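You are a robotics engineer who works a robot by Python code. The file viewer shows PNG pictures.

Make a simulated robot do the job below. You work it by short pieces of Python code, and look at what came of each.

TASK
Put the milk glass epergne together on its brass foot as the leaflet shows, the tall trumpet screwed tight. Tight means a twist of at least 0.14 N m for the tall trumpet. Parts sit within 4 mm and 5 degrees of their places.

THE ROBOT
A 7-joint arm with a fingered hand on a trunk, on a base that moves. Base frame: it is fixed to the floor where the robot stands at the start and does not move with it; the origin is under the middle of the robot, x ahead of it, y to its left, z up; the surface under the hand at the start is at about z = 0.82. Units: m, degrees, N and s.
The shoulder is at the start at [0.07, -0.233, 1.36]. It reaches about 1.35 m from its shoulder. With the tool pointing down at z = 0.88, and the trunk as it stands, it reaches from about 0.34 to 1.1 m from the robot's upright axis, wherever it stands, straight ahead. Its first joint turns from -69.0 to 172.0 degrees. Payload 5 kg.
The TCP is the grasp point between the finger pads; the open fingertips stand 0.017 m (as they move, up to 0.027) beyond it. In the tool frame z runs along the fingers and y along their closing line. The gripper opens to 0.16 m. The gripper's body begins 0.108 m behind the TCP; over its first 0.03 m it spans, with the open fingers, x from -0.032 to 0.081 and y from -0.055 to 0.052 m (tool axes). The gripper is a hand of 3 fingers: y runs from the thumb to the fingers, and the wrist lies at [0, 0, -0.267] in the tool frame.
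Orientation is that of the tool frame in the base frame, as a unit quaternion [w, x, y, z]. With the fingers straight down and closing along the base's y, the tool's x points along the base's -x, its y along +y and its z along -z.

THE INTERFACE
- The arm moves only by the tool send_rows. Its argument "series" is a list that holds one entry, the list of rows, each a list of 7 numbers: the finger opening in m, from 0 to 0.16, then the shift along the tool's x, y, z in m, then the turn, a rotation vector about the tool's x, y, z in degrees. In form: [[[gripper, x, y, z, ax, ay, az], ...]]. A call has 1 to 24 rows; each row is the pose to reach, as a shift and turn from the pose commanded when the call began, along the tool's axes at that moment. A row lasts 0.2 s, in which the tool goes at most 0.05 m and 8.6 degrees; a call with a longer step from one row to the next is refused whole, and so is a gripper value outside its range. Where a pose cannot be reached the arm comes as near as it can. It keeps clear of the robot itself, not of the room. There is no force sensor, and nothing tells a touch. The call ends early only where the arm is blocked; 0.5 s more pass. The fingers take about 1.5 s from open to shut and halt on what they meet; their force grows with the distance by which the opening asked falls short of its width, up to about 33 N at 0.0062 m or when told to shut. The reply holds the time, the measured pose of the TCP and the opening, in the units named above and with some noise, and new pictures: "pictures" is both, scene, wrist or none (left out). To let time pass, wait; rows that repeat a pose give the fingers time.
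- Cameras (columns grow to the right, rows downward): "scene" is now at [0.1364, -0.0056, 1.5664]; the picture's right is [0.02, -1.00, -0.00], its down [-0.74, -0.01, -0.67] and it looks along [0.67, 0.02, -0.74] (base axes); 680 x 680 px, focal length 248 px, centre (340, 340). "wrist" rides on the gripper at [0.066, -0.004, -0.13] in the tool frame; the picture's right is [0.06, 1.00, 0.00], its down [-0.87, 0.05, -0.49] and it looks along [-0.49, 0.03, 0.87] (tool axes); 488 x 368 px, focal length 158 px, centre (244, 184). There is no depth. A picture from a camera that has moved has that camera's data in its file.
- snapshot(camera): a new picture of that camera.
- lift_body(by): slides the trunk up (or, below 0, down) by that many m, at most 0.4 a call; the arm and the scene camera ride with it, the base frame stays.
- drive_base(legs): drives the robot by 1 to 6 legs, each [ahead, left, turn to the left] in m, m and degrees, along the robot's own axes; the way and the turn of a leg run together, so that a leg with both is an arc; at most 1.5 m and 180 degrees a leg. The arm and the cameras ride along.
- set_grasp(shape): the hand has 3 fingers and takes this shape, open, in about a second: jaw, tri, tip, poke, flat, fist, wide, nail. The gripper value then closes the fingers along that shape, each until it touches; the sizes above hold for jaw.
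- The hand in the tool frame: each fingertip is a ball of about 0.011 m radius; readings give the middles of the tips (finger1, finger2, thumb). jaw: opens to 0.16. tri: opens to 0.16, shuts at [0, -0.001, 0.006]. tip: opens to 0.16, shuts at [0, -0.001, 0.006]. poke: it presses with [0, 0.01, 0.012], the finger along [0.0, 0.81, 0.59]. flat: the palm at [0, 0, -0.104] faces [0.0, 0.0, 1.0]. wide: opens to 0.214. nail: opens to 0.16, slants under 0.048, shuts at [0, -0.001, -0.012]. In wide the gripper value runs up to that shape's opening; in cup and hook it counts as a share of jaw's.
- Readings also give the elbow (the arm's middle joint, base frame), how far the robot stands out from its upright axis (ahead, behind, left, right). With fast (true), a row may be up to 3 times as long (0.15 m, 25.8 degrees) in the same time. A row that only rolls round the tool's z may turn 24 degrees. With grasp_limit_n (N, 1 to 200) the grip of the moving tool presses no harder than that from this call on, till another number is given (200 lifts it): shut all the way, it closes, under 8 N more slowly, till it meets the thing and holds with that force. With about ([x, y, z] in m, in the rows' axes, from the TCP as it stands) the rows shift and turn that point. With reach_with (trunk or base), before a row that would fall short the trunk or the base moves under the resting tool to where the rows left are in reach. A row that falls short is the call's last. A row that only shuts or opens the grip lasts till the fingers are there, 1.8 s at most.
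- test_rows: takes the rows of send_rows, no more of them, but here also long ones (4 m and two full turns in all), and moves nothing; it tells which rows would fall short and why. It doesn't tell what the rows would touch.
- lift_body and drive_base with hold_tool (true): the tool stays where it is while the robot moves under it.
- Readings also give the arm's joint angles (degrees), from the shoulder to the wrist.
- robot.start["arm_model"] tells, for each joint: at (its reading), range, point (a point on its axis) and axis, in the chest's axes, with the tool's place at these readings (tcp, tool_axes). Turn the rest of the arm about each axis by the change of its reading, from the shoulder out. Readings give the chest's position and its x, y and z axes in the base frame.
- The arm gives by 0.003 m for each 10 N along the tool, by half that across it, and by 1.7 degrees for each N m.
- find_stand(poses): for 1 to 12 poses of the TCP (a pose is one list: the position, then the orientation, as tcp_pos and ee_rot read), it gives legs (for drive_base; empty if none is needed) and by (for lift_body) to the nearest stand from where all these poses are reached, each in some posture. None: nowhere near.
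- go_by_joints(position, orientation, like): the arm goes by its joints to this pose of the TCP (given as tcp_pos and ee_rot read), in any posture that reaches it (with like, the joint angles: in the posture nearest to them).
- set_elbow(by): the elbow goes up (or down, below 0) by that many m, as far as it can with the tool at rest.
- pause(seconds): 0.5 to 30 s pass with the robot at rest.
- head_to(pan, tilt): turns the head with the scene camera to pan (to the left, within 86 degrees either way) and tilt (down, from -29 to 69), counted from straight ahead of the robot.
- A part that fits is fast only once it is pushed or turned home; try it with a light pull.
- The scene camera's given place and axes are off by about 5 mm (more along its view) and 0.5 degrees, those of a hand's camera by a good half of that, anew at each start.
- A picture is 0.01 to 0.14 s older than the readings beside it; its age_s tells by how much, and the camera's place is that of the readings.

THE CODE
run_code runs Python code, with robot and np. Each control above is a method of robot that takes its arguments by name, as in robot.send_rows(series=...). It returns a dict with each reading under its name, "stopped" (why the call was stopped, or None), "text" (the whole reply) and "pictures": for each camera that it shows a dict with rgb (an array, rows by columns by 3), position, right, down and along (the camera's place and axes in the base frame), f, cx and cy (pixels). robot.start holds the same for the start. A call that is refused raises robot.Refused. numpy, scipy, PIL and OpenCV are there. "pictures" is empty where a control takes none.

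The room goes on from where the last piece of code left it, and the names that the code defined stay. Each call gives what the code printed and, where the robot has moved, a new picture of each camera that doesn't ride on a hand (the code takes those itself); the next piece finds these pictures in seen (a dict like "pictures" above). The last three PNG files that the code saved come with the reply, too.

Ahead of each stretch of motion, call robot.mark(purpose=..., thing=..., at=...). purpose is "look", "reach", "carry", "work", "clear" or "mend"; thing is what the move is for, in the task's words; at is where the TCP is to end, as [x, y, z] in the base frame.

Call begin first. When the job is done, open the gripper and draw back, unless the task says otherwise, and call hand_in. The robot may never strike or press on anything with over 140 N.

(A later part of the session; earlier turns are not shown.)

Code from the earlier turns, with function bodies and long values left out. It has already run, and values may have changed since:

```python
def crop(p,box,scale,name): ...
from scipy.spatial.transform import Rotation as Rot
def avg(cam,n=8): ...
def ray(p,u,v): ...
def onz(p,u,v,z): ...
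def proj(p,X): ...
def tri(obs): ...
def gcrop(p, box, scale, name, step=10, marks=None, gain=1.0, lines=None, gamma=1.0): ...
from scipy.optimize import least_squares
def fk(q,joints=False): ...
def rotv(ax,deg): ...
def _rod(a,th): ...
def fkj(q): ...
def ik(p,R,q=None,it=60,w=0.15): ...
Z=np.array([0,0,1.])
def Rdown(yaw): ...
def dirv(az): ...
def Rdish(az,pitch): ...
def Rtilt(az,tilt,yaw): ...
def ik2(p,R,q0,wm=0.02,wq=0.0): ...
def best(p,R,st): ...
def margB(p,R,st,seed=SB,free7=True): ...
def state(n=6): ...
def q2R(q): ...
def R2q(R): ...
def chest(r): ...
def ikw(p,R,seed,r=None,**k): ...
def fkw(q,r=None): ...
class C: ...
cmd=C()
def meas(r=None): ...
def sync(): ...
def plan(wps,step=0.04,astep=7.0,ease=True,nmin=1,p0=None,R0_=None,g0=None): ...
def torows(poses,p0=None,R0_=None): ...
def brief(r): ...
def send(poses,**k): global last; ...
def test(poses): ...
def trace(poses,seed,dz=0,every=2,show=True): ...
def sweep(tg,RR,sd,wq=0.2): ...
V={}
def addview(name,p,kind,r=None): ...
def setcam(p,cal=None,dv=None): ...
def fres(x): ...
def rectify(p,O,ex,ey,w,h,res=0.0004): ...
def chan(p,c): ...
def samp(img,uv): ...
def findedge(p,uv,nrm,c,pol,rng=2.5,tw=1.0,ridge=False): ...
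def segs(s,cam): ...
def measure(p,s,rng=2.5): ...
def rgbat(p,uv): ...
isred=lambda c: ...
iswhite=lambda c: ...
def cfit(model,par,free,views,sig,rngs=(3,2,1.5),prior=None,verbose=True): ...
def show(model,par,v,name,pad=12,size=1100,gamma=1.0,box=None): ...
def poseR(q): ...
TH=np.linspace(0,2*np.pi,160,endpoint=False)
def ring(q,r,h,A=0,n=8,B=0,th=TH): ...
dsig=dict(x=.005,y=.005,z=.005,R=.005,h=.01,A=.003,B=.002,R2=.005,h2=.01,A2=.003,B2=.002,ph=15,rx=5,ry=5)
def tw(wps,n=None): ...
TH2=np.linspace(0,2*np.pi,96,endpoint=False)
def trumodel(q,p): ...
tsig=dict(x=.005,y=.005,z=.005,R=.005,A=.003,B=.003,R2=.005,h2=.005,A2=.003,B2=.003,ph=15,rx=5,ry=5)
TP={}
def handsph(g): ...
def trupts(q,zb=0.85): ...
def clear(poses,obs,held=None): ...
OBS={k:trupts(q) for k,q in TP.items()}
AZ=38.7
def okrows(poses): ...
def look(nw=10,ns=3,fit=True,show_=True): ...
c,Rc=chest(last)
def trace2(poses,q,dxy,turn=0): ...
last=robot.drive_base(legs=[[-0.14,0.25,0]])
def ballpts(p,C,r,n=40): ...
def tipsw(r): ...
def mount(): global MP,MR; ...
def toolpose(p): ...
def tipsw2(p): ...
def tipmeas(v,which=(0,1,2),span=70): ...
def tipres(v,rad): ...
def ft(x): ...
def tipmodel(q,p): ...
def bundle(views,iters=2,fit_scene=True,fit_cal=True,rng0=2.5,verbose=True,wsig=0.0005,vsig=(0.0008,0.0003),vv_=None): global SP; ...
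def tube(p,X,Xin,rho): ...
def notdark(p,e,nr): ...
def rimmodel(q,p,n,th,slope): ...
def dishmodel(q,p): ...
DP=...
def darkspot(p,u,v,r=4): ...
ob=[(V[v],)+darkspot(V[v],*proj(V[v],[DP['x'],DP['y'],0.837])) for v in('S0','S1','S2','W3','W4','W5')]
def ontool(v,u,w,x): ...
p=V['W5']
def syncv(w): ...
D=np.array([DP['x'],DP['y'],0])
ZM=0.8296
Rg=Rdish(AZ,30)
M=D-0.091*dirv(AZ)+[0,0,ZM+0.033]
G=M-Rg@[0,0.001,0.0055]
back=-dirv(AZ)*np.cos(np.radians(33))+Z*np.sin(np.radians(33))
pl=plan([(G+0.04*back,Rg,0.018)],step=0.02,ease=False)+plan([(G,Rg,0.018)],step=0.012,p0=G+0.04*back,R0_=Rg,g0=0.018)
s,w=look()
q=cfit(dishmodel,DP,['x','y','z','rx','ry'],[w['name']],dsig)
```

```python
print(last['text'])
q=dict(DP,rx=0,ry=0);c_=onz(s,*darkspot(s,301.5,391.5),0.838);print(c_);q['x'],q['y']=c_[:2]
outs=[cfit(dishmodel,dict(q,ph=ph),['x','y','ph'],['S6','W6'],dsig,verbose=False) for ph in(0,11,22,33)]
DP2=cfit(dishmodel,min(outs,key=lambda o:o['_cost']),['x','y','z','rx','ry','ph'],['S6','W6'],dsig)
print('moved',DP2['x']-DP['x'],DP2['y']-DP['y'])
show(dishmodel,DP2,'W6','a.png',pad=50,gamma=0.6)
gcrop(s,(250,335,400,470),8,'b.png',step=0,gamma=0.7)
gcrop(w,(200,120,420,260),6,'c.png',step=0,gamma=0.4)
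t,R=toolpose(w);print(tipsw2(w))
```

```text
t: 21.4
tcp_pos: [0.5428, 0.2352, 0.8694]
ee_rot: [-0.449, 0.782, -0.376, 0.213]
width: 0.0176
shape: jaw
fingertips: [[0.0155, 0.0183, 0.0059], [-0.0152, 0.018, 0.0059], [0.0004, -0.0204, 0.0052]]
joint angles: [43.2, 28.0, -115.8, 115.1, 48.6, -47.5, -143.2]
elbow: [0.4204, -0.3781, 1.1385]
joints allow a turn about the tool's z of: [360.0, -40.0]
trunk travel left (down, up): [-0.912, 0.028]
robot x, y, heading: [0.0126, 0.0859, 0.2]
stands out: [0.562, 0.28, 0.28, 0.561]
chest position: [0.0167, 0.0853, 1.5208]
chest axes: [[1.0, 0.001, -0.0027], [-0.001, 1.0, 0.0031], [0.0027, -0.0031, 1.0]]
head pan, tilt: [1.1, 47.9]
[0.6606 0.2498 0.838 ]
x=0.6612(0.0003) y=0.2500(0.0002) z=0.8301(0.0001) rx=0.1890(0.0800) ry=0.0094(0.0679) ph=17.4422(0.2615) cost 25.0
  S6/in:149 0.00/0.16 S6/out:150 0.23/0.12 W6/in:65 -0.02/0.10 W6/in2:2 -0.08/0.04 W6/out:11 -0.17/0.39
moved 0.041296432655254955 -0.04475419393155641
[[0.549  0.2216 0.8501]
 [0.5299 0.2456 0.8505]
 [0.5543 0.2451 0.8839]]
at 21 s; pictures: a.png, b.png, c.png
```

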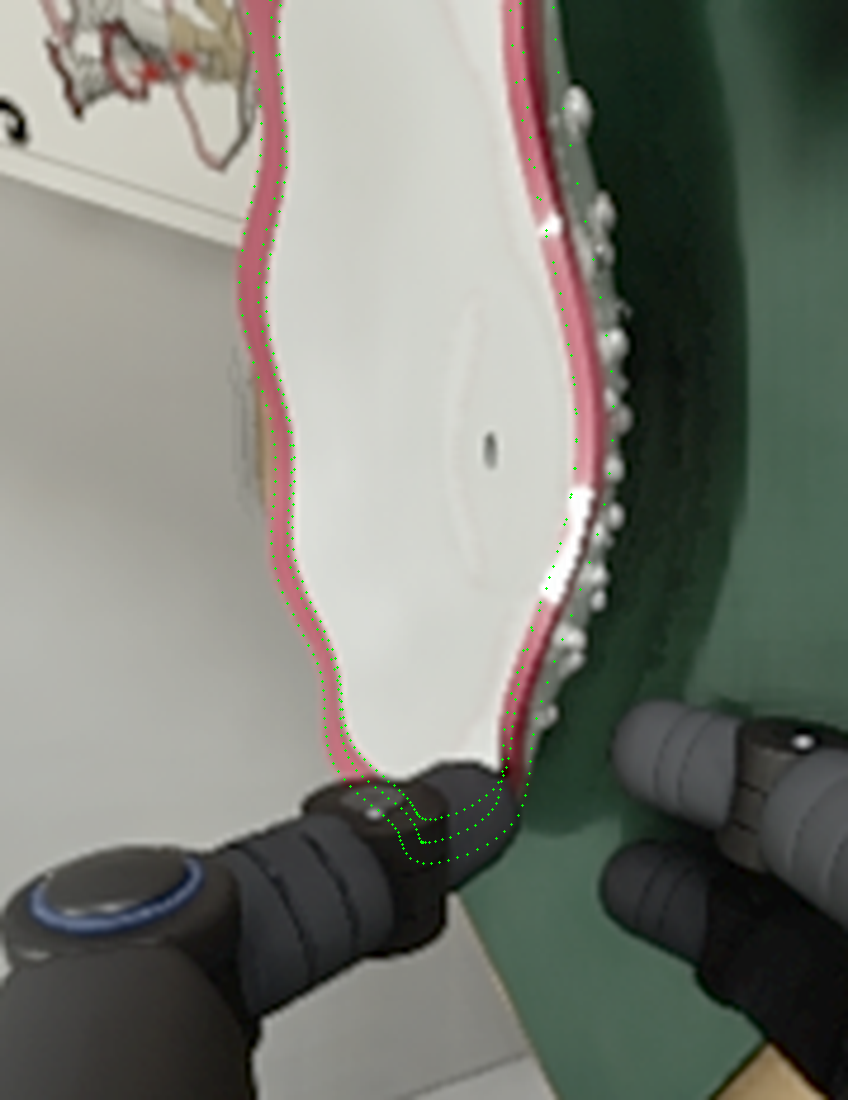

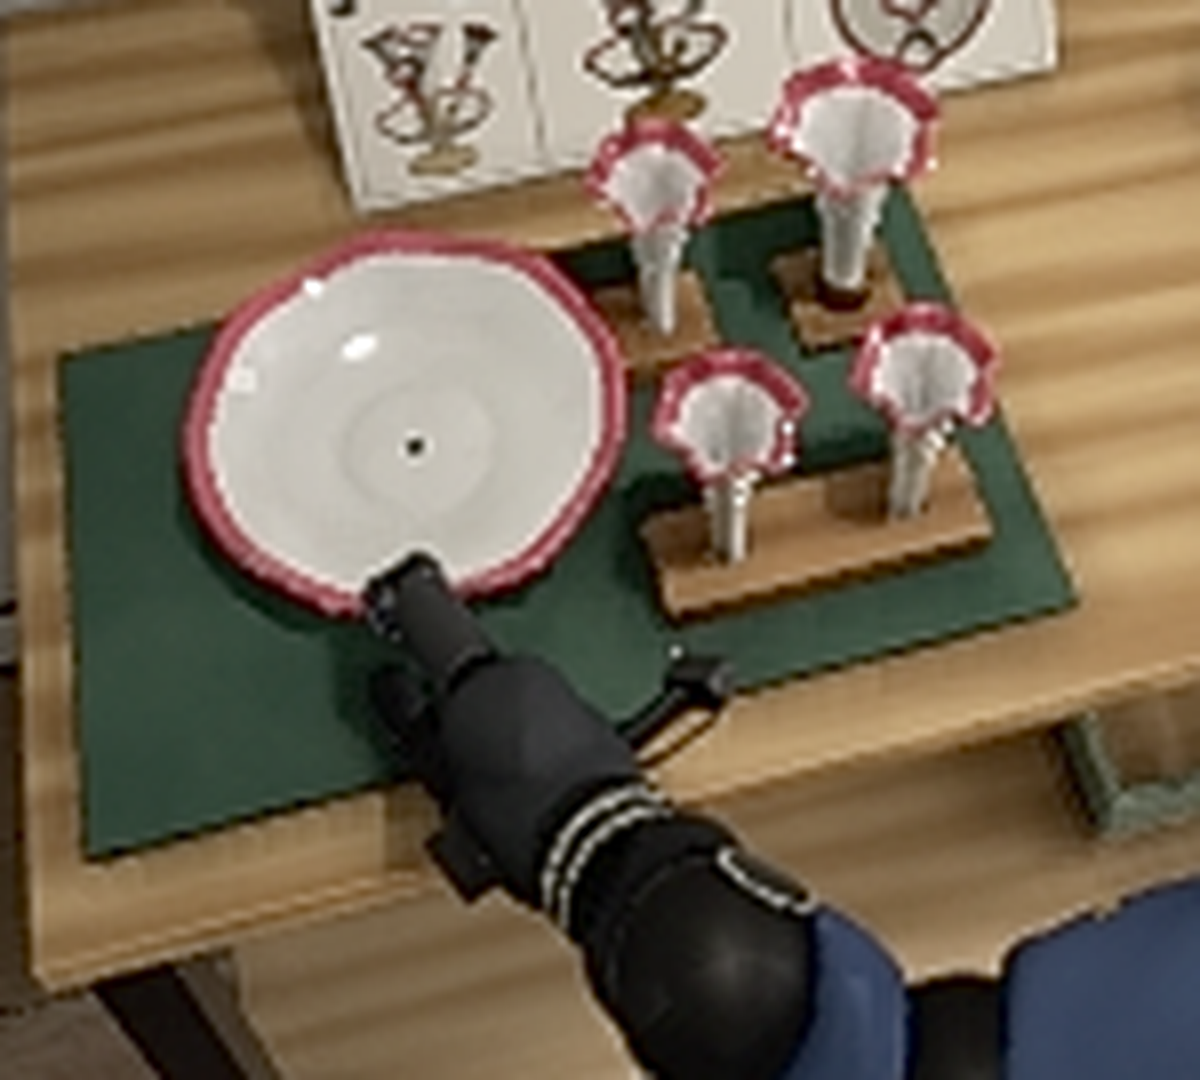

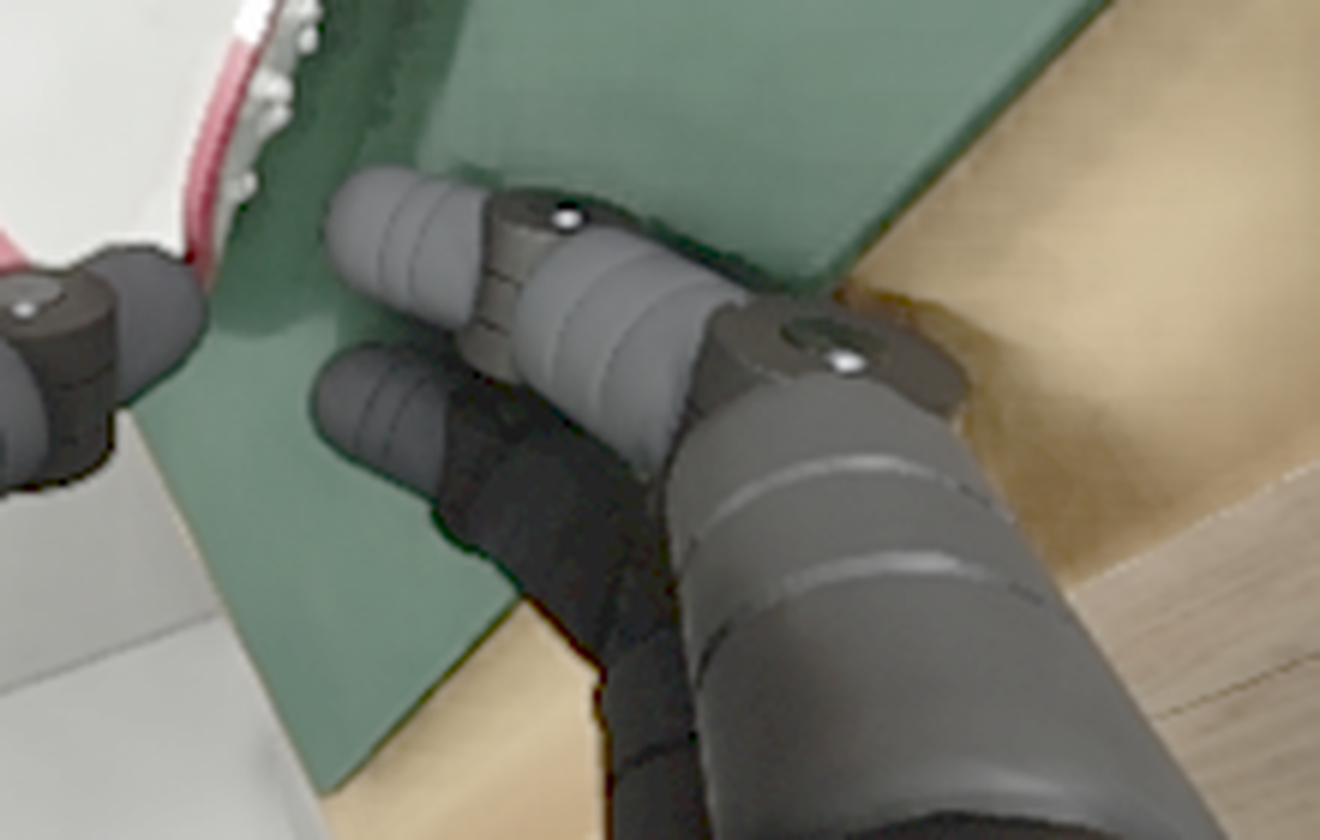

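```python
def trumodel(q,p): return rimmodel(q,p,6,TH2,np.radians(48))
tsig.update(rho=0.001,h=0.005)
for k in TP:
    q=dict(TP[k]);q.update(h=0,rho=0.0018,R=q['R']-0.002,z=q['z']+0.002,rx=0,ry=0)
    vs={'T1':['S0','S1','S2','S5','W0','W2','W3','W4'],'T2':['S0','S1','S2','S5','W0','W4'],'T3':['S0','S1','S2','S5','W0','W2','W3','W4'],'TT':['S0','S1','S2','S5','W2','W3']}[k]
    print(k);TP[k]=cfit(trumodel,q,['x','y','z','R','A','B','rho','R2','h2','A2','B2','ph'],vs,tsig,rngs=(2.5,1.5))
    q2=cfit(trumodel,TP[k],['x','y'],['S6'],tsig,rngs=(2,1.5),verbose=False);q1=cfit(trumodel,TP[k],['x','y'],['S5'],tsig,rngs=(2,1.5),verbose=False);print('   moved mm',np.round([1000*(q2[a]-q1[a]) for a in 'xy'],1))
OBS.update({k:trupts(q) for k,q in TP.items()});OBS['dish']=np.vstack([ring(DP2,0.107,0.047),ring(DP2,0.09,0.034)])
D=np.array([DP2['x'],DP2['y'],0]);AZ=17.4;Rg=Rdish(AZ,33)
M=D-0.091*dirv(AZ)+[0,0,ZM+0.036]
G=M-Rg@[0,0.011,0.0055]
back=-dirv(AZ)*np.cos(np.radians(38))+Z*np.sin(np.radians(38))
syncv(V['W6'])
pl=plan([(cmd.p-0.018*cmd.R[:,2]+[0,0,0.006],cmd.R,0.018),(G+0.04*back,Rg,0.036)],step=0.015,astep=5)
print(len(pl),G,okrows(pl+[(G,Rg,0.036),(G+[-0.01,0.035,0.06],Rg,0.036),(G+[-0.01,0.03,0.2],Rdish(45,30),0.036)]));clear(pl,OBS)
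qs,em=trace2(pl+[(G,Rg,0)],np.array(last['joint angles']),np.array(last['chest position'])[:2]-c[:2]);print(np.round(qs[[0,-1]]),em)
```

```text
T1
x=0.6251(0.0001) y=0.0053(0.0001) z=0.9755(0.0002) R=0.0287(0.0004) A=0.0030(0.0002) B=-0.0020(0.0001) rho=0.0031(0.0004) R2=0.0227(0.0001) h2=-0.0070(0.0002) A2=0.0025(0.0002) B2=-0.0015(0.0001) ph=16.0022(0.2571) cost 85.4
  S0/in:62 -0.03/0.15 S0/out:96 0.14/0.36 S1/in:70 -0.10/0.17 S1/out:93 0.13/0.23 S2/in:74 -0.02/0.15 S2/out:91 0.08/0.20 S5/in:65 -0.05/0.14 S5/out:80 0.28/0.36 W0/in:47 -0.03/0.11 W0/out:87 -0.12/0.47 W2/in:53 -0.02/0.22 W2/out:66 -0.05/0.35 W3/in:64 0.12/0.20 W3/out:65 -0.00/0.30 W4/in:44 -0.01/0.22 W4/out:16 -0.43/0.66
   moved mm [0.1 0.1]
T2
x=0.6002(0.0001) y=0.0920(0.0001) z=0.9738(0.0002) R=0.0295(0.0002) A=0.0022(0.0002) B=-0.0023(0.0001) rho=0.0022(0.0002) R2=0.0224(0.0001) h2=-0.0054(0.0002) A2=0.0025(0.0002) B2=-0.0014(0.0001) ph=16.1609(0.3155) cost 95.7
  S0/in:60 0.04/0.19 S0/out:95 0.21/0.36 S1/in:67 -0.03/0.25 S1/out:93 0.15/0.40 S2/in:77 0.00/0.27 S2/out:91 0.20/0.29 S5/in:69 0.09/0.29 S5/out:90 0.20/0.33 W0/in:51 -0.07/0.34 W0/in2:14 0.26/0.34 W0/out:53 0.12/0.55 W4/in:94 0.00/0.12 W4/out:67 -0.18/0.37
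   moved mm [ 0. -0.]
T3
x=0.7299(0.0002) y=0.1288(0.0002) z=0.9739(0.0002) R=0.0298(0.0002) A=0.0025(0.0002) B=-0.0014(0.0002) rho=0.0023(0.0002) R2=0.0227(0.0001) h2=-0.0055(0.0002) A2=0.0021(0.0003) B2=-0.0011(0.0002) ph=16.0045(0.5813) cost 67.2
  S0/in:54 -0.09/0.24 S0/out:86 0.09/0.29 S1/in:63 -0.11/0.13 S1/out:74 -0.06/0.31 S2/in:63 -0.08/0.12 S2/out:78 0.10/0.21 S5/in:60 -0.06/0.13 S5/out:82 0.21/0.27 W0/in:50 0.04/0.36 W0/in2:17 0.47/0.42 W0/out:40 -0.13/0.55 W2/in:48 -0.05/0.39 W2/in2:11 0.06/0.13 W2/out:29 -0.30/0.58 W3/in:51 0.17/0.37 W3/in2:8 -0.22/0.09 W3/out:40 -0.11/0.41 W4/in:29 0.07/0.13 W4/out:21 -0.10/0.49
   moved mm [0.3 0.2]
TT
x=0.7574(0.0001) y=0.0329(0.0002) z=0.9815(0.0003) R=0.0371(0.0008) A=0.0027(0.0003) B=-0.0025(0.0002) rho=0.0038(0.0007) R2=0.0299(0.0002) h2=-0.0062(0.0003) A2=0.0017(0.0003) B2=-0.0013(0.0002) ph=17.2763(0.6306) cost 63.1
  S0/in:55 -0.07/0.21 S0/out:84 0.07/0.30 S1/in:64 -0.03/0.16 S1/out:85 -0.08/0.34 S2/in:72 -0.01/0.15 S2/out:83 0.03/0.23 S5/in:61 0.01/0.18 S5/out:76 0.22/0.30 W2/in:57 -0.08/0.35 W2/out:57 -0.00/0.51 W3/in:71 0.07/0.24 W3/out:53 -0.12/0.41
   moved mm [-0.   0.3]
8 [0.5757 0.2232 0.8778] (row 10: joint 5, 7 at its end (1 is at the shoulder)
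{'T1': (0.124, 0), 'T2': (0.066, 0), 'T3': (0.152, 7), 'TT': (0.223, 0), 'leaf': (0.263, 7), 'dish': (-0.001, 0)}
[[  43.   29. -115.  116.   49.  -47. -144.]
 [  33.   20. -105.  111.   76.  -58. -166.]] 0.006190309707279546
at 21 s; pictures: scene
```

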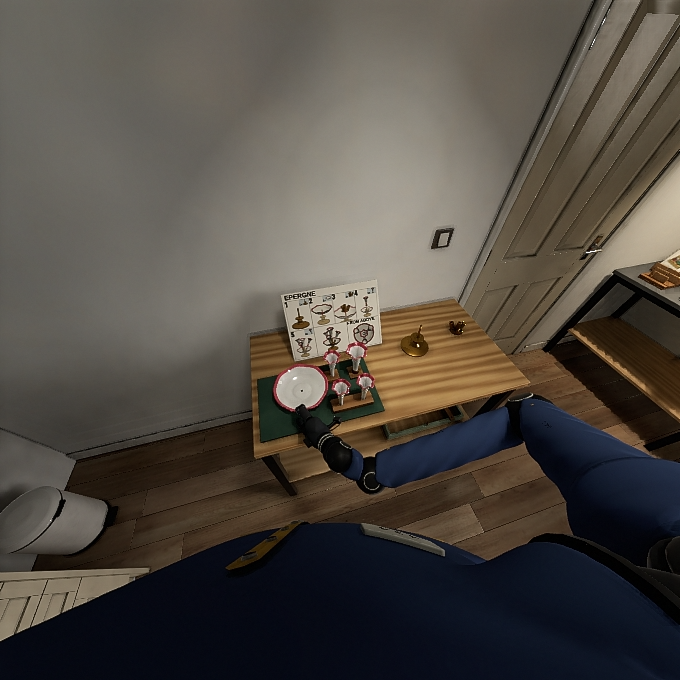

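```python
c,Rc=chest(last)
def elbowscan(p,R,q,zs):
    for z in zs:
        def f(x):
            pp,RR,J,pts=fkj(x);return np.r_[10*(c+Rc@pp-p),3*Rot.from_matrix(Rc@RR@R.T).as_rotvec(),(c+Rc@pts[3])[2]-z]
        r=least_squares(f,q,x_scale=57);print('  elbow z',z,np.round(r.x),round(r.cost,5))
qn=np.array(last['joint angles'])
elbowscan(G,Rg,qn,[1.1,1.14,1.18,1.22,1.26,1.3])
print();elbowscan(G+[-0.01,0.035,0.06],Rg,qn,[1.14,1.18,1.22,1.26,1.3])
for lift in [[(G+[-0.005,0.02,0.03],Rdish(25,33),0),(G+[0.0,0.0,0.1],Rdish(40,30),0),(G+[0.01,-0.01,0.2],Rdish(55,30),0)],
             [(G+[0,0,0.012],Rg,0),(G+[0,0.005,0.04],Rdish(30,33),0),(G+[0.0,0.0,0.1],Rdish(40,30),0),(G+[0.01,-0.01,0.2],Rdish(55,30),0)]]:
    print(okrows(pl+[(G,Rg,0.036)]+lift))
```

```text
elbow z 1.1 [  41.   17. -116.  111.   84.  -63. -162.] 0.0
  elbow z 1.14 [  49.   14. -126.  110.   91.  -68. -158.] 0.0
  elbow z 1.18 [  55.    8. -136.  109.  100.  -73. -156.] 0.0
  elbow z 1.22 [  61.    1. -146.  107.  114.  -79. -158.] 0.0
  elbow z 1.26 [  62.   -5. -151.  105.  133.  -83. -171.] 0.00036
  elbow z 1.3 [  63.   -5. -152.  105.  129.  -83. -167.] 0.00209

  elbow z 1.14 [  49.    6. -124.  112.  115.  -71. -185.] 0.0
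  elbow z 1.18 [  55.    0. -131.  111.  133.  -76. -193.] 0.0
  elbow z 1.22 [  60.   -7. -135.  108.  167.  -79. -222.] 0.0
  elbow z 1.26 [  64.  -11. -134.  109.  198.  -79. -251.] 0.0
  elbow z 1.3 [  69.  -14. -135.  110.  218.  -77. -268.] 0.0
OK
OK
at 21 s; pictures: scene
```

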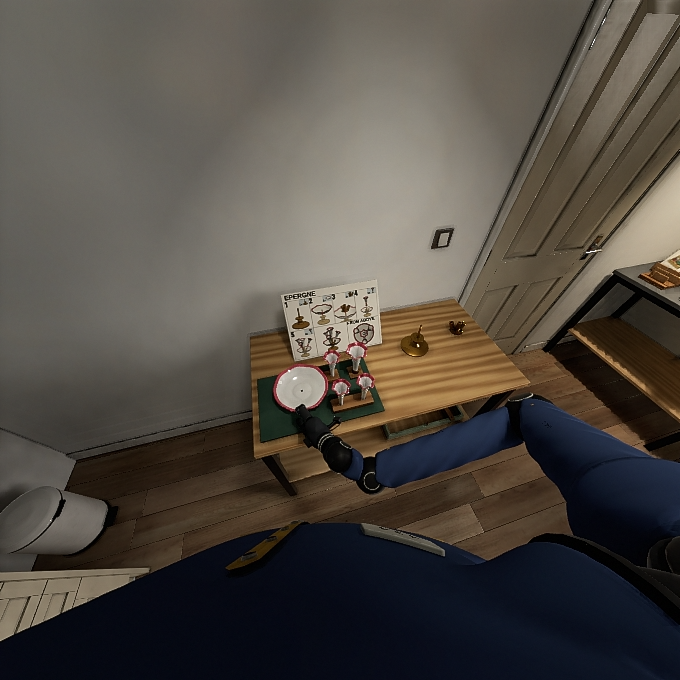

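```python
robot.mark(purpose='mend',thing='dish',at=[float(x) for x in G])
send(pl);print(last['fingertips'],last['elbow'])
s,w=look();t,R=toolpose(w);print('tool-cmd',np.round((t-cmd.p)*1000,1),np.degrees(Rot.from_matrix(R@cmd.R.T).as_rotvec()))
DP3=cfit(dishmodel,DP2,['x','y','z','rx','ry','ph'],[s['name'],w['name']],dsig)
def rh(X,q): 
    L=(np.atleast_2d(X)-[q['x'],q['y'],q['z']])@poseR(q);return np.round(np.stack([np.hypot(L[:,0],L[:,1]),L[:,2]],1),4)
print(rh(tipsw2(w),DP3))
```

```text
t 23.5 stopped None tcp [0.5446 0.2121 0.8995] err mm [-1.  -1.7 -2.9] rot err [ 0.44 -0.29  2.17] w 0.035 q [33.0, 20.5, -108.4, 116.2, 83.4, -57.3, -172.6] trunk [-0.912, 0.028]
[[0.0144, 0.0284, 0.0073], [-0.0147, 0.0279, 0.0079], [0.0, -0.0297, 0.0052]] [0.365, -0.3046, 1.0635]
views 7
tool-cmd [-2.7 -1.2 -2.6] [ 0.4614 -0.3657  2.1255]
x=0.6606(0.0002) y=0.2507(0.0001) z=0.8299(0.0001) rx=0.2456(0.0762) ry=0.0709(0.0843) ph=17.6018(0.2674) cost 60.1
  S7/in:149 -0.04/0.21 S7/out:153 0.29/0.28 W7/in:100 0.01/0.24 W7/out:65 -0.01/0.46
[[0.1332 0.042 ]
 [0.1333 0.0422]
 [0.1034 0.0922]]
at 24 s; pictures: scene, w.png
```

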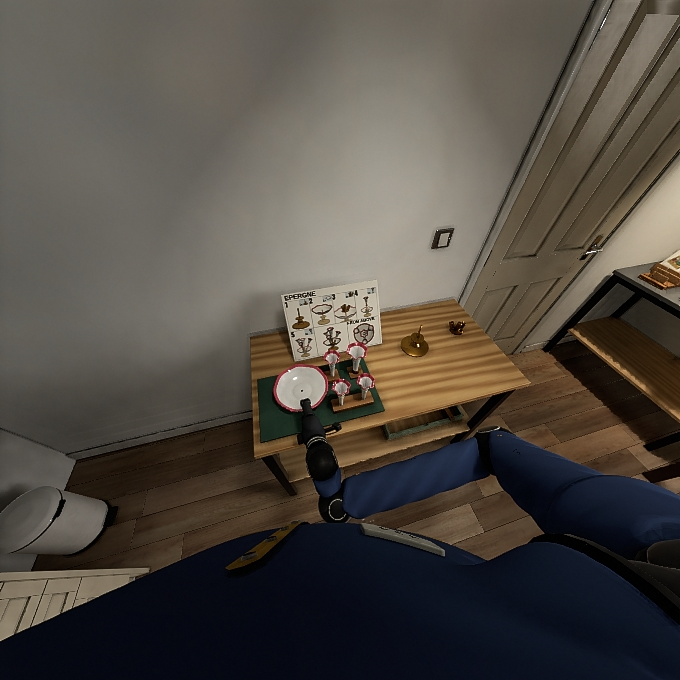

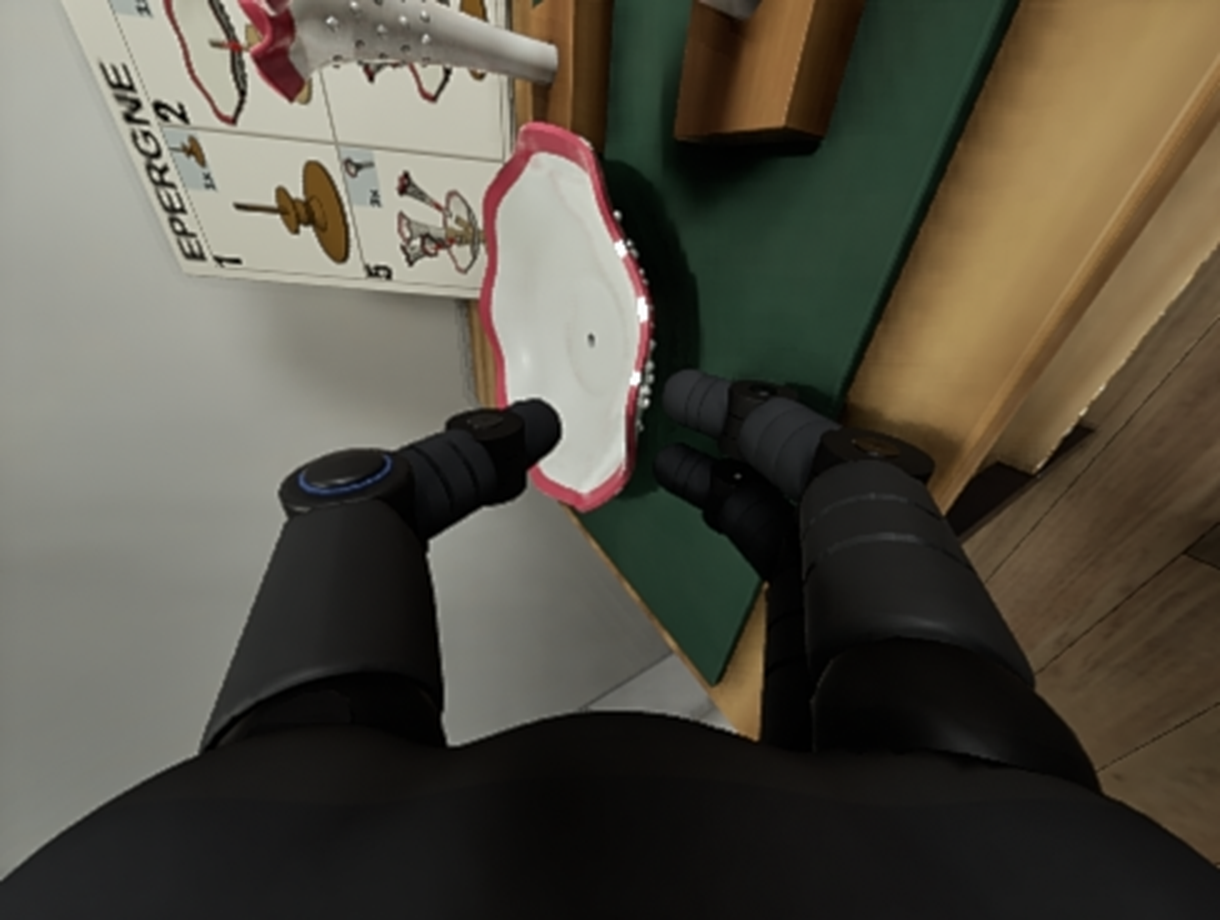

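```python
D=np.array([DP3['x'],DP3['y'],0])
def tcp_for_fingers(r,h,az,pitch,yf=0.0282,zf=0.0075):
    R=Rdish(az,pitch);rr=np.sqrt(r*r-0.015**2)
    return D-rr*dirv(az)+[0,0,ZM+h]-R@[0,yf,zf],R
cmd.p=t.copy();cmd.R=Rg.copy()
a1=tcp_for_fingers(0.112,0.027,20.5,33)
pl=plan([(a1[0],a1[1],0.036)],step=0.008);print(len(pl),okrows(pl))
robot.mark(purpose='reach',thing='dish',at=[float(x) for x in G])
send(pl);print(last['fingertips'],last['elbow'])
s,w=look();t,R=toolpose(w);print('tool-cmd',np.round((t-cmd.p)*1000,1),np.degrees(Rot.from_matrix(R@cmd.R.T).as_rotvec()))
DP4=cfit(dishmodel,DP3,['x','y','z','rx','ry','ph'],[s['name'],w['name']],dsig)
print(rh(tipsw2(w),DP4))
```

```text
5 OK
t 25.0 stopped None tcp [0.5656 0.2151 0.8824] err mm [ 0.5  0.1 -1.9] rot err [ 0.23 -0.15  1.7 ] w 0.035 q [33.7, 23.3, -106.1, 114.3, 69.7, -56.8, -162.0] trunk [-0.912, 0.028]
[[0.0144, 0.0284, 0.0073], [-0.0151, 0.0293, 0.0069], [0.0, -0.0297, 0.0052]] [0.3667, -0.3328, 1.0759]
views 8
tool-cmd [ 1.5  1.1 -1.7] [ 0.2007 -0.2955  1.756 ]
x=0.6612(0.0002) y=0.2517(0.0001) z=0.8289(0.0001) rx=0.0983(0.0641) ry=0.0792(0.0604) ph=17.6329(0.2167) cost 75.8
  S8/in:150 0.03/0.31 S8/out:152 0.35/0.39 W8/in:98 0.00/0.21 W8/out:63 -0.06/0.44
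[[0.1108 0.0258]
 [0.1125 0.0253]
 [0.0807 0.0759]]
at 25 s; pictures: scene, w.png
```

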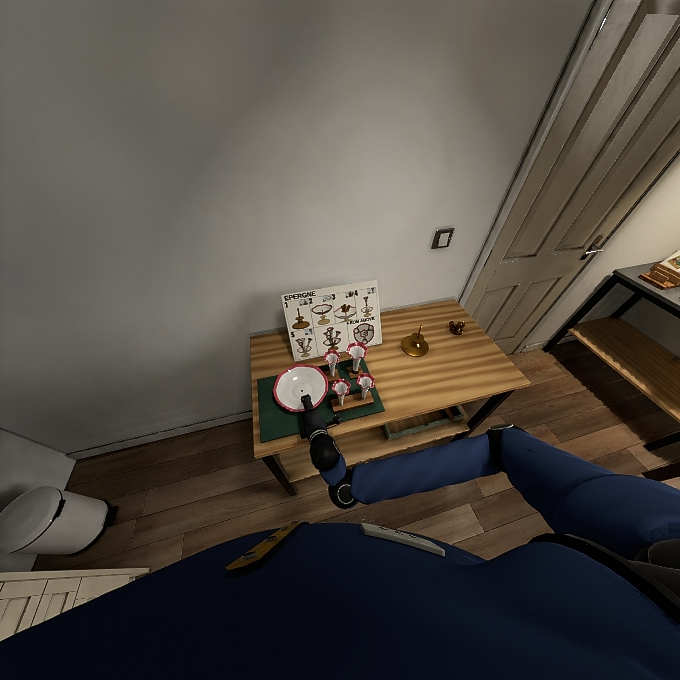

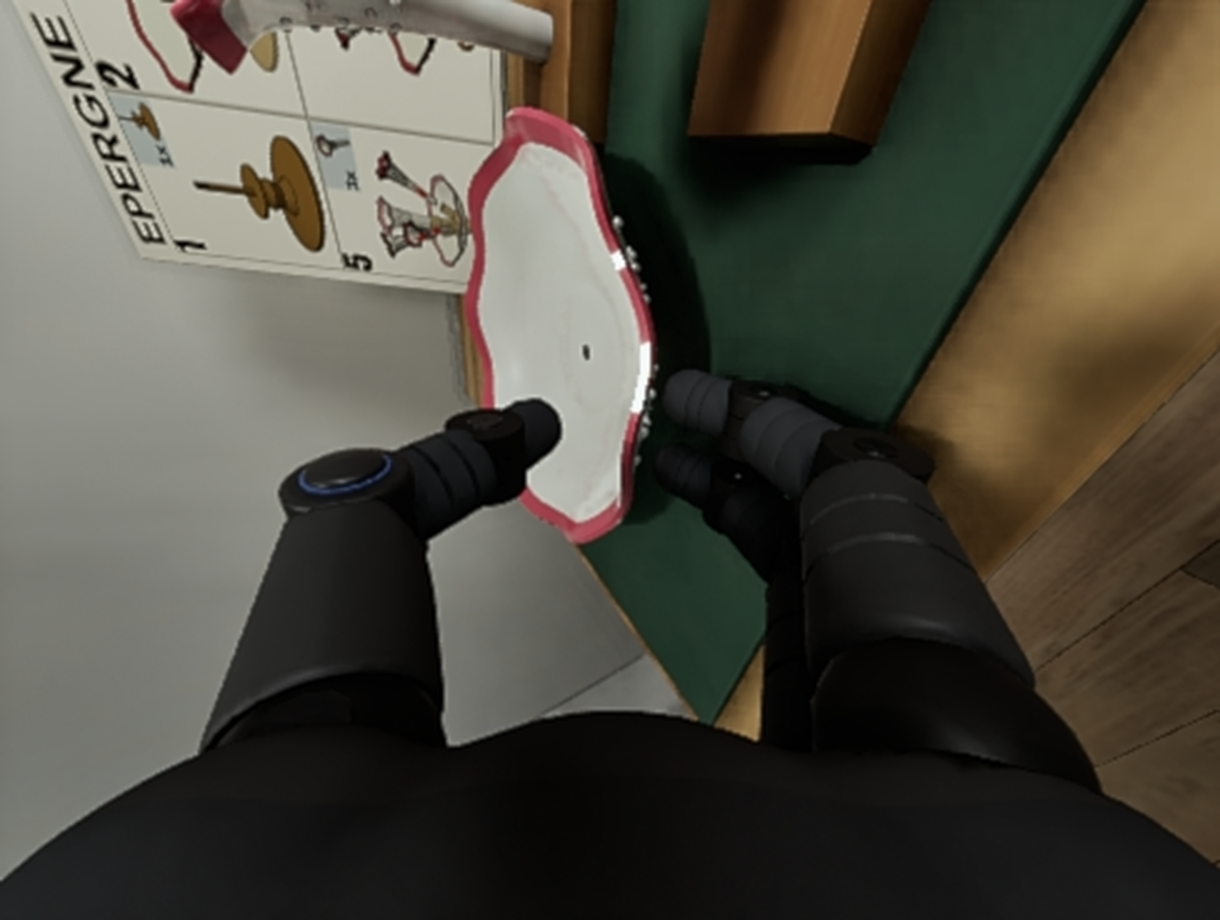

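```python
p2=robot.snapshot(camera='wrist')['pictures']['wrist'];print(p2['position']-w['p0'],p2['age_s'],w['age_s'])
bundle(['W6','W7','W8','S6','S7','S8'],fit_scene=False,fit_cal=False,vsig=(0.002,0.002))
for v in('6','7','8'):
    cfit(dishmodel,DP3,['x','y','z','rx','ry','ph'],['W'+v],dsig)
```

```text
[-0.  0.  0.] 0.025 0.025
W6 [-0.01  0.01 -0.01] [ 0.7  0.2 -0.1] mf:76 -0.01/0.08 tl:6 0.01/0.11
W7 [-0.03  0.03  0.03] [-0.6 -1.9  0.3] mf:66 0.01/0.10 ml:8 -0.04/0.04 tb:10 -0.05/0.11 tl:38 0.40/0.24 lb:8 -0.42/0.20 gy0:8 0.02/0.03 gy1:24 -0.08/0.08 gx1:39 0.04/0.07
W8 [ 0.1 -0.1 -0. ] [ 0.4 -1.5 -1.3] mf:72 0.01/0.07 tb:7 -0.11/0.12 tl:19 0.24/0.22 lb:7 -0.30/0.17 gy1:28 -0.10/0.10 gx1:44 0.00/0.04
S6 [0.01 0.01 0.01] [ 0.   0.1 -0.1] mf:25 -0.01/0.07 mb:8 0.05/0.09 mr:12 -0.00/0.04 ml:20 -0.06/0.16 tb:33 -0.01/0.07 tr:28 0.01/0.07 tl:35 0.06/0.07 lb:14 0.05/0.09 lr:7 0.04/0.11 gy0:14 -0.06/0.33 gy1:7 0.05/0.24 gx1:14 0.10/0.13 gx3:3 0.03/0.10 gx5:6 -0.07/0.16
S7 [0.01 0.   0.  ] [0.  0.1 0.2] mf:26 -0.00/0.07 mb:9 0.07/0.12 mr:12 -0.01/0.04 ml:20 -0.06/0.18 tb:33 0.01/0.07 tr:29 0.00/0.07 tl:35 0.07/0.06 lb:14 0.03/0.09 lr:7 0.10/0.11 gy0:13 -0.02/0.30 gy1:8 0.05/0.24 gx1:13 0.05/0.08 gx3:3 -0.02/0.18 gx5:6 -0.10/0.17
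S8 [0.01 0.01 0.01] [0.1 0.1 0. ] mf:26 0.01/0.08 mb:8 0.07/0.12 mr:12 -0.02/0.05 ml:20 -0.05/0.15 tb:33 -0.01/0.07 tr:29 -0.01/0.08 tl:35 0.06/0.06 lb:14 0.05/0.10 lr:7 0.11/0.11 gy0:14 -0.05/0.29 gy1:8 0.06/0.24 gx1:13 0.06/0.09 gx3:3 -0.04/0.16 gx5:6 -0.09/0.17
x=0.6609(0.0007) y=0.2511(0.0007) z=0.8292(0.0003) rx=0.1323(0.1043) ry=-0.1945(0.1323) ph=16.8210(0.3056) cost 9.8
  W6/in:65 -0.01/0.10 W6/in2:6 0.01/0.13 W6/out:15 0.00/0.72
x=0.6619(0.0002) y=0.2499(0.0001) z=0.8298(0.0001) rx=0.1624(0.0800) ry=0.1050(0.0814) ph=17.5182(0.2720) cost 29.0
  W7/in:101 0.03/0.19 W7/out:68 -0.09/0.43
x=0.6619(0.0002) y=0.2496(0.0001) z=0.8292(0.0001) rx=0.0341(0.0682) ry=-0.0636(0.0639) ph=17.4159(0.2254) cost 27.1
  W8/in:98 0.02/0.17 W8/out:64 -0.12/0.43
at 25 s; pictures: none, as the robot has not moved
```

```python
D=np.array([0.6615,0.2503,0]);syncv(w);AZ=22.2
Rg=Rdish(AZ,33)
a2=tcp_for_fingers(0.1025,0.0222,AZ,33)
M=D-0.0905*dirv(AZ)+[0,0,ZM+0.0355];G=M-Rg@[0,0.001,0.0055]
print(a2[0],G,Rg.T@(G-a2[0]))
pl=plan([(a2[0],Rg,0.036)],step=0.005,ease=False)+[(a2[0],Rg,0.027),(a2[0]+(G-a2[0])*0.4,Rg,0.018),(a2[0]+(G-a2[0])*0.8,Rg,0.009),(G,Rg,0.0),(G,Rg,0.0)]
print(okrows(pl))
robot.mark(purpose='reach',thing='dish',at=[float(x) for x in G])
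send(pl);print(last['fingertips'],last['elbow'])
s,w=look();t,R=toolpose(w);print('tool-cmd',np.round((t-cmd.p)*1000,1),np.degrees(Rot.from_matrix(R@cmd.R.T).as_rotvec()))
DP5=cfit(dishmodel,DP4,['x','y','z','rx','ry','ph'],[s['name'],w['name']],dsig,rngs=(6,4,2,1.5))
print(rh(tipsw2(w),DP5))
```

```text
[0.576  0.2154 0.8795] [0.5739 0.2146 0.8689] [-0.      0.0101  0.0039]
OK
t 27.5 stopped None tcp [0.5737 0.2141 0.8712] err mm [-0.2 -0.5  2.3] rot err [0.34 0.58 0.03] w 0.0142 q [33.9, 23.8, -105.7, 113.0, 65.7, -56.9, -157.8] trunk [-0.912, 0.028]
[[0.015, 0.0134, 0.0038], [-0.0149, 0.0107, 0.0038], [-0.0003, -0.0106, 0.0003]] [0.3696, -0.3371, 1.0785]
views 9
tool-cmd [-1.6  0.6  1.5] [ 0.2692  0.4797 -0.0244]
x=0.6614(0.0002) y=0.2514(0.0001) z=0.8293(0.0001) rx=0.2452(0.0594) ry=0.0432(0.0618) ph=16.7978(0.2014) cost 60.4
  S9/in:149 -0.05/0.24 S9/out:152 0.29/0.30 W9/in:92 -0.01/0.17 W9/out:56 -0.13/0.42
[[0.1014 0.0279]
 [0.1    0.0302]
 [0.09   0.0499]]
at 27 s; pictures: scene, w.png
```

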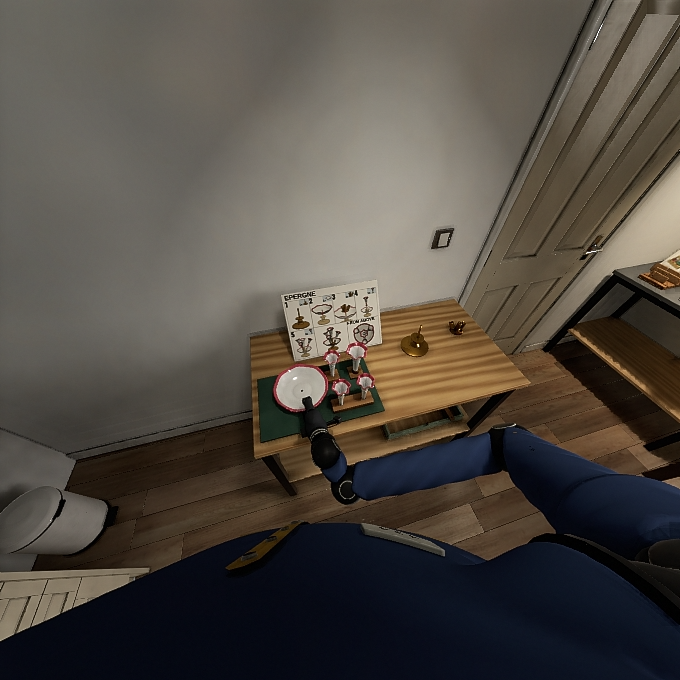

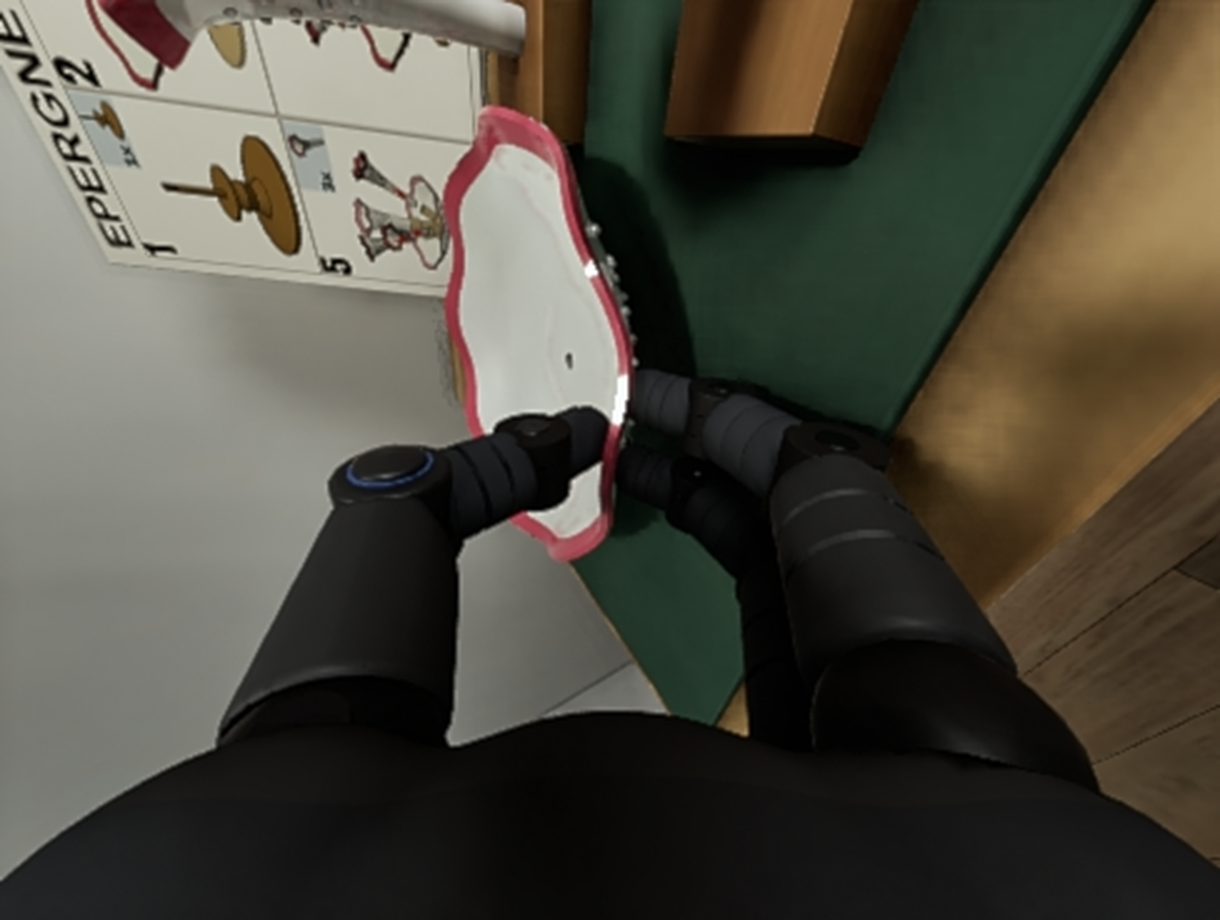

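```python
robot.mark(purpose='carry',thing='dish',at=[0.88,-0.33,0.93])
p0=cmd.p.copy()
pl=plan([(p0+[0,0,0.012],Rg,0),(p0+[0,0.003,0.035],Rdish(29,33),0)],step=0.008,astep=3);print(len(pl),okrows(pl))
send(pl);print(last['fingertips'],last['elbow'])
s,w=look();t,R=toolpose(w);print('tool-cmd',np.round((t-cmd.p)*1000,1),np.degrees(Rot.from_matrix(R@cmd.R.T).as_rotvec()))
gcrop(s,(250,335,400,470),8,'b.png',step=0,gamma=0.7)
```

```text
6 OK
t 29.2 stopped None tcp [0.5745 0.2173 0.9049] err mm [ 0.6 -0.3  1. ] rot err [0.16 0.39 0.24] w 0.0121 q [38.3, 27.7, -106.2, 118.2, 54.5, -57.2, -151.9] trunk [-0.912, 0.028]
[[0.015, 0.0134, 0.0038], [-0.015, 0.0118, 0.0037], [-0.0002, -0.0118, 0.0019]] [0.3933, -0.3715, 1.1107]
views 10
tool-cmd [-0.8  0.1  1.8] [0.0556 0.2713 0.1546]
at 29 s; pictures: scene, w.png, b.png
```

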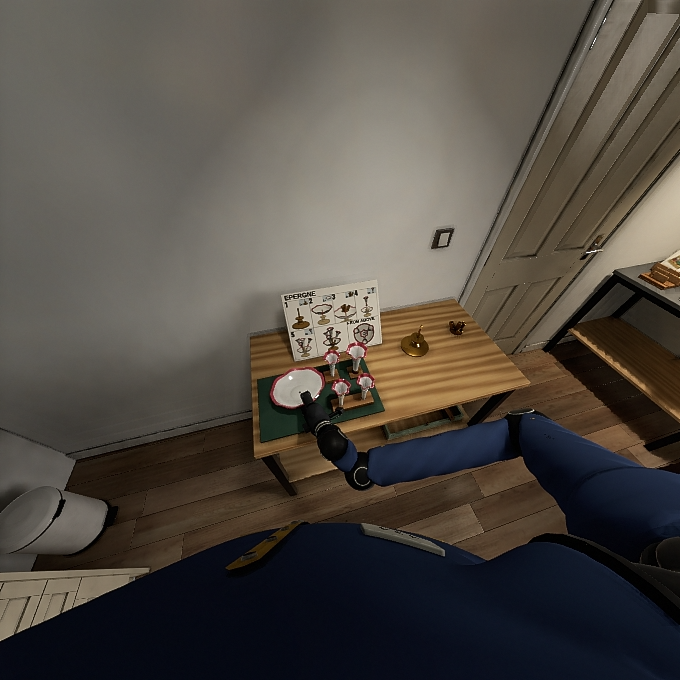

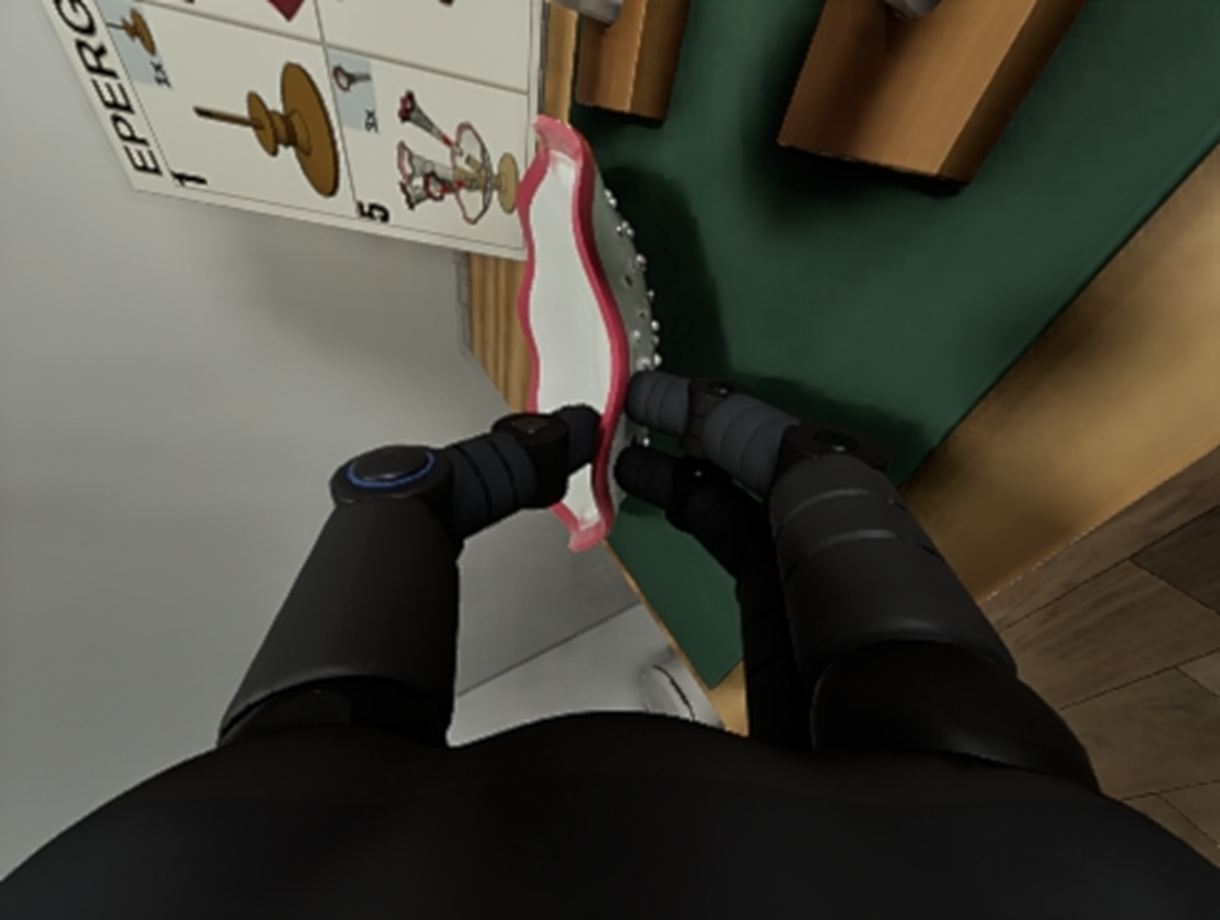

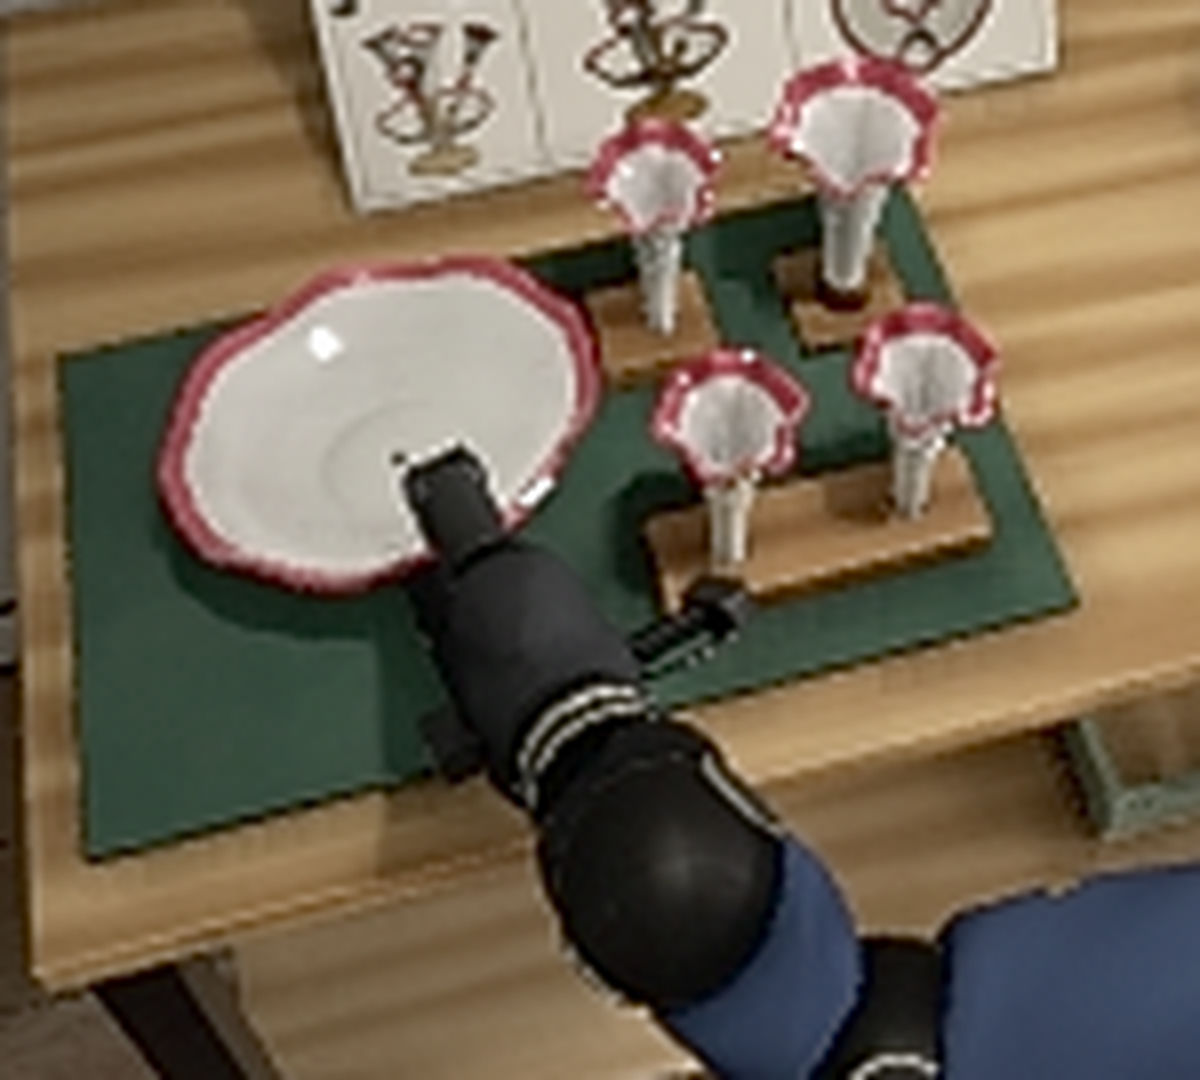

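```python
def tiltq(q,az,deg):
    v=dirv(az+90)*deg;return dict(q,rx=v[0],ry=v[1])
def fitdish(views,inits,**k):
    outs=[]
    for q in inits:
        try: outs.append(cfit(dishmodel,q,['x','y','z','rx','ry','ph'],views,dsig,rngs=(6,4,2),verbose=False))
        except Exception as e: pass
    sc=lambda o:sum(len(m[1]) for m in o['_ms'].values())-2*o['_cost']
    return cfit(dishmodel,max(outs,key=sc),['x','y','z','rx','ry','ph'],views,dsig,rngs=(2,1.5),**k)
c_=t+0.088*dirv(29)
DP6=fitdish(['S10','W10'],[tiltq(dict(DP5,x=c_[0]-0.008,y=c_[1]-0.004,z=0.84,ph=23),29,a) for a in(10,14,18)])
show(dishmodel,DP6,'W10','a.png',pad=40,gamma=0.6)
print(rh(tipsw2(w),DP6),'tilt',np.hypot(DP6['rx'],DP6['ry']),'toward',np.degrees(np.arctan2(DP6['ry'],DP6['rx']))-90)
print('low point',min(ring(DP6,r_,h_)[:,2].min() for r_,h_ in[(0.04,0),(0.06,0.008),(0.07,0.014)]))
print(last['text'])
```

```text
x=0.6465(0.0003) y=0.2561(0.0002) z=0.8411(0.0002) rx=-8.4106(0.0655) ry=12.5811(0.0511) ph=23.0411(0.1956) cost 59.2
  S10/in:122 0.05/0.28 S10/out:140 0.22/0.21 W10/in:69 -0.05/0.21 W10/in2:21 -0.18/0.54 W10/out:35 -0.19/0.69
[[0.0982 0.0266]
 [0.0983 0.0289]
 [0.0913 0.0515]] tilt 15.13346843464357 toward 33.76330455379629
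low point 0.8306805044707751
t: 29.2
tcp_pos: [0.5745, 0.2173, 0.9049]
ee_rot: [-0.411, 0.758, -0.446, 0.238]
width: 0.0121
shape: jaw
fingertips: [[0.015, 0.0134, 0.0038], [-0.015, 0.0118, 0.0037], [-0.0002, -0.0118, 0.0019]]
joint angles: [38.3, 27.7, -106.2, 118.2, 54.5, -57.2, -151.9]
elbow: [0.3933, -0.3715, 1.1107]
joints allow a turn about the tool's z of: [320.0, -50.0]
trunk travel left (down, up): [-0.912, 0.028]
robot x, y, heading: [0.0126, 0.086, 0.2]
stands out: [0.589, 0.28, 0.28, 0.551]
chest position: [0.0175, 0.0861, 1.5213]
chest axes: [[1.0, 0.0011, -0.0033], [-0.001, 1.0, 0.0027], [0.0033, -0.0027, 1.0]]
head pan, tilt: [1.1, 47.9]
at 29 s; pictures: a.png
```

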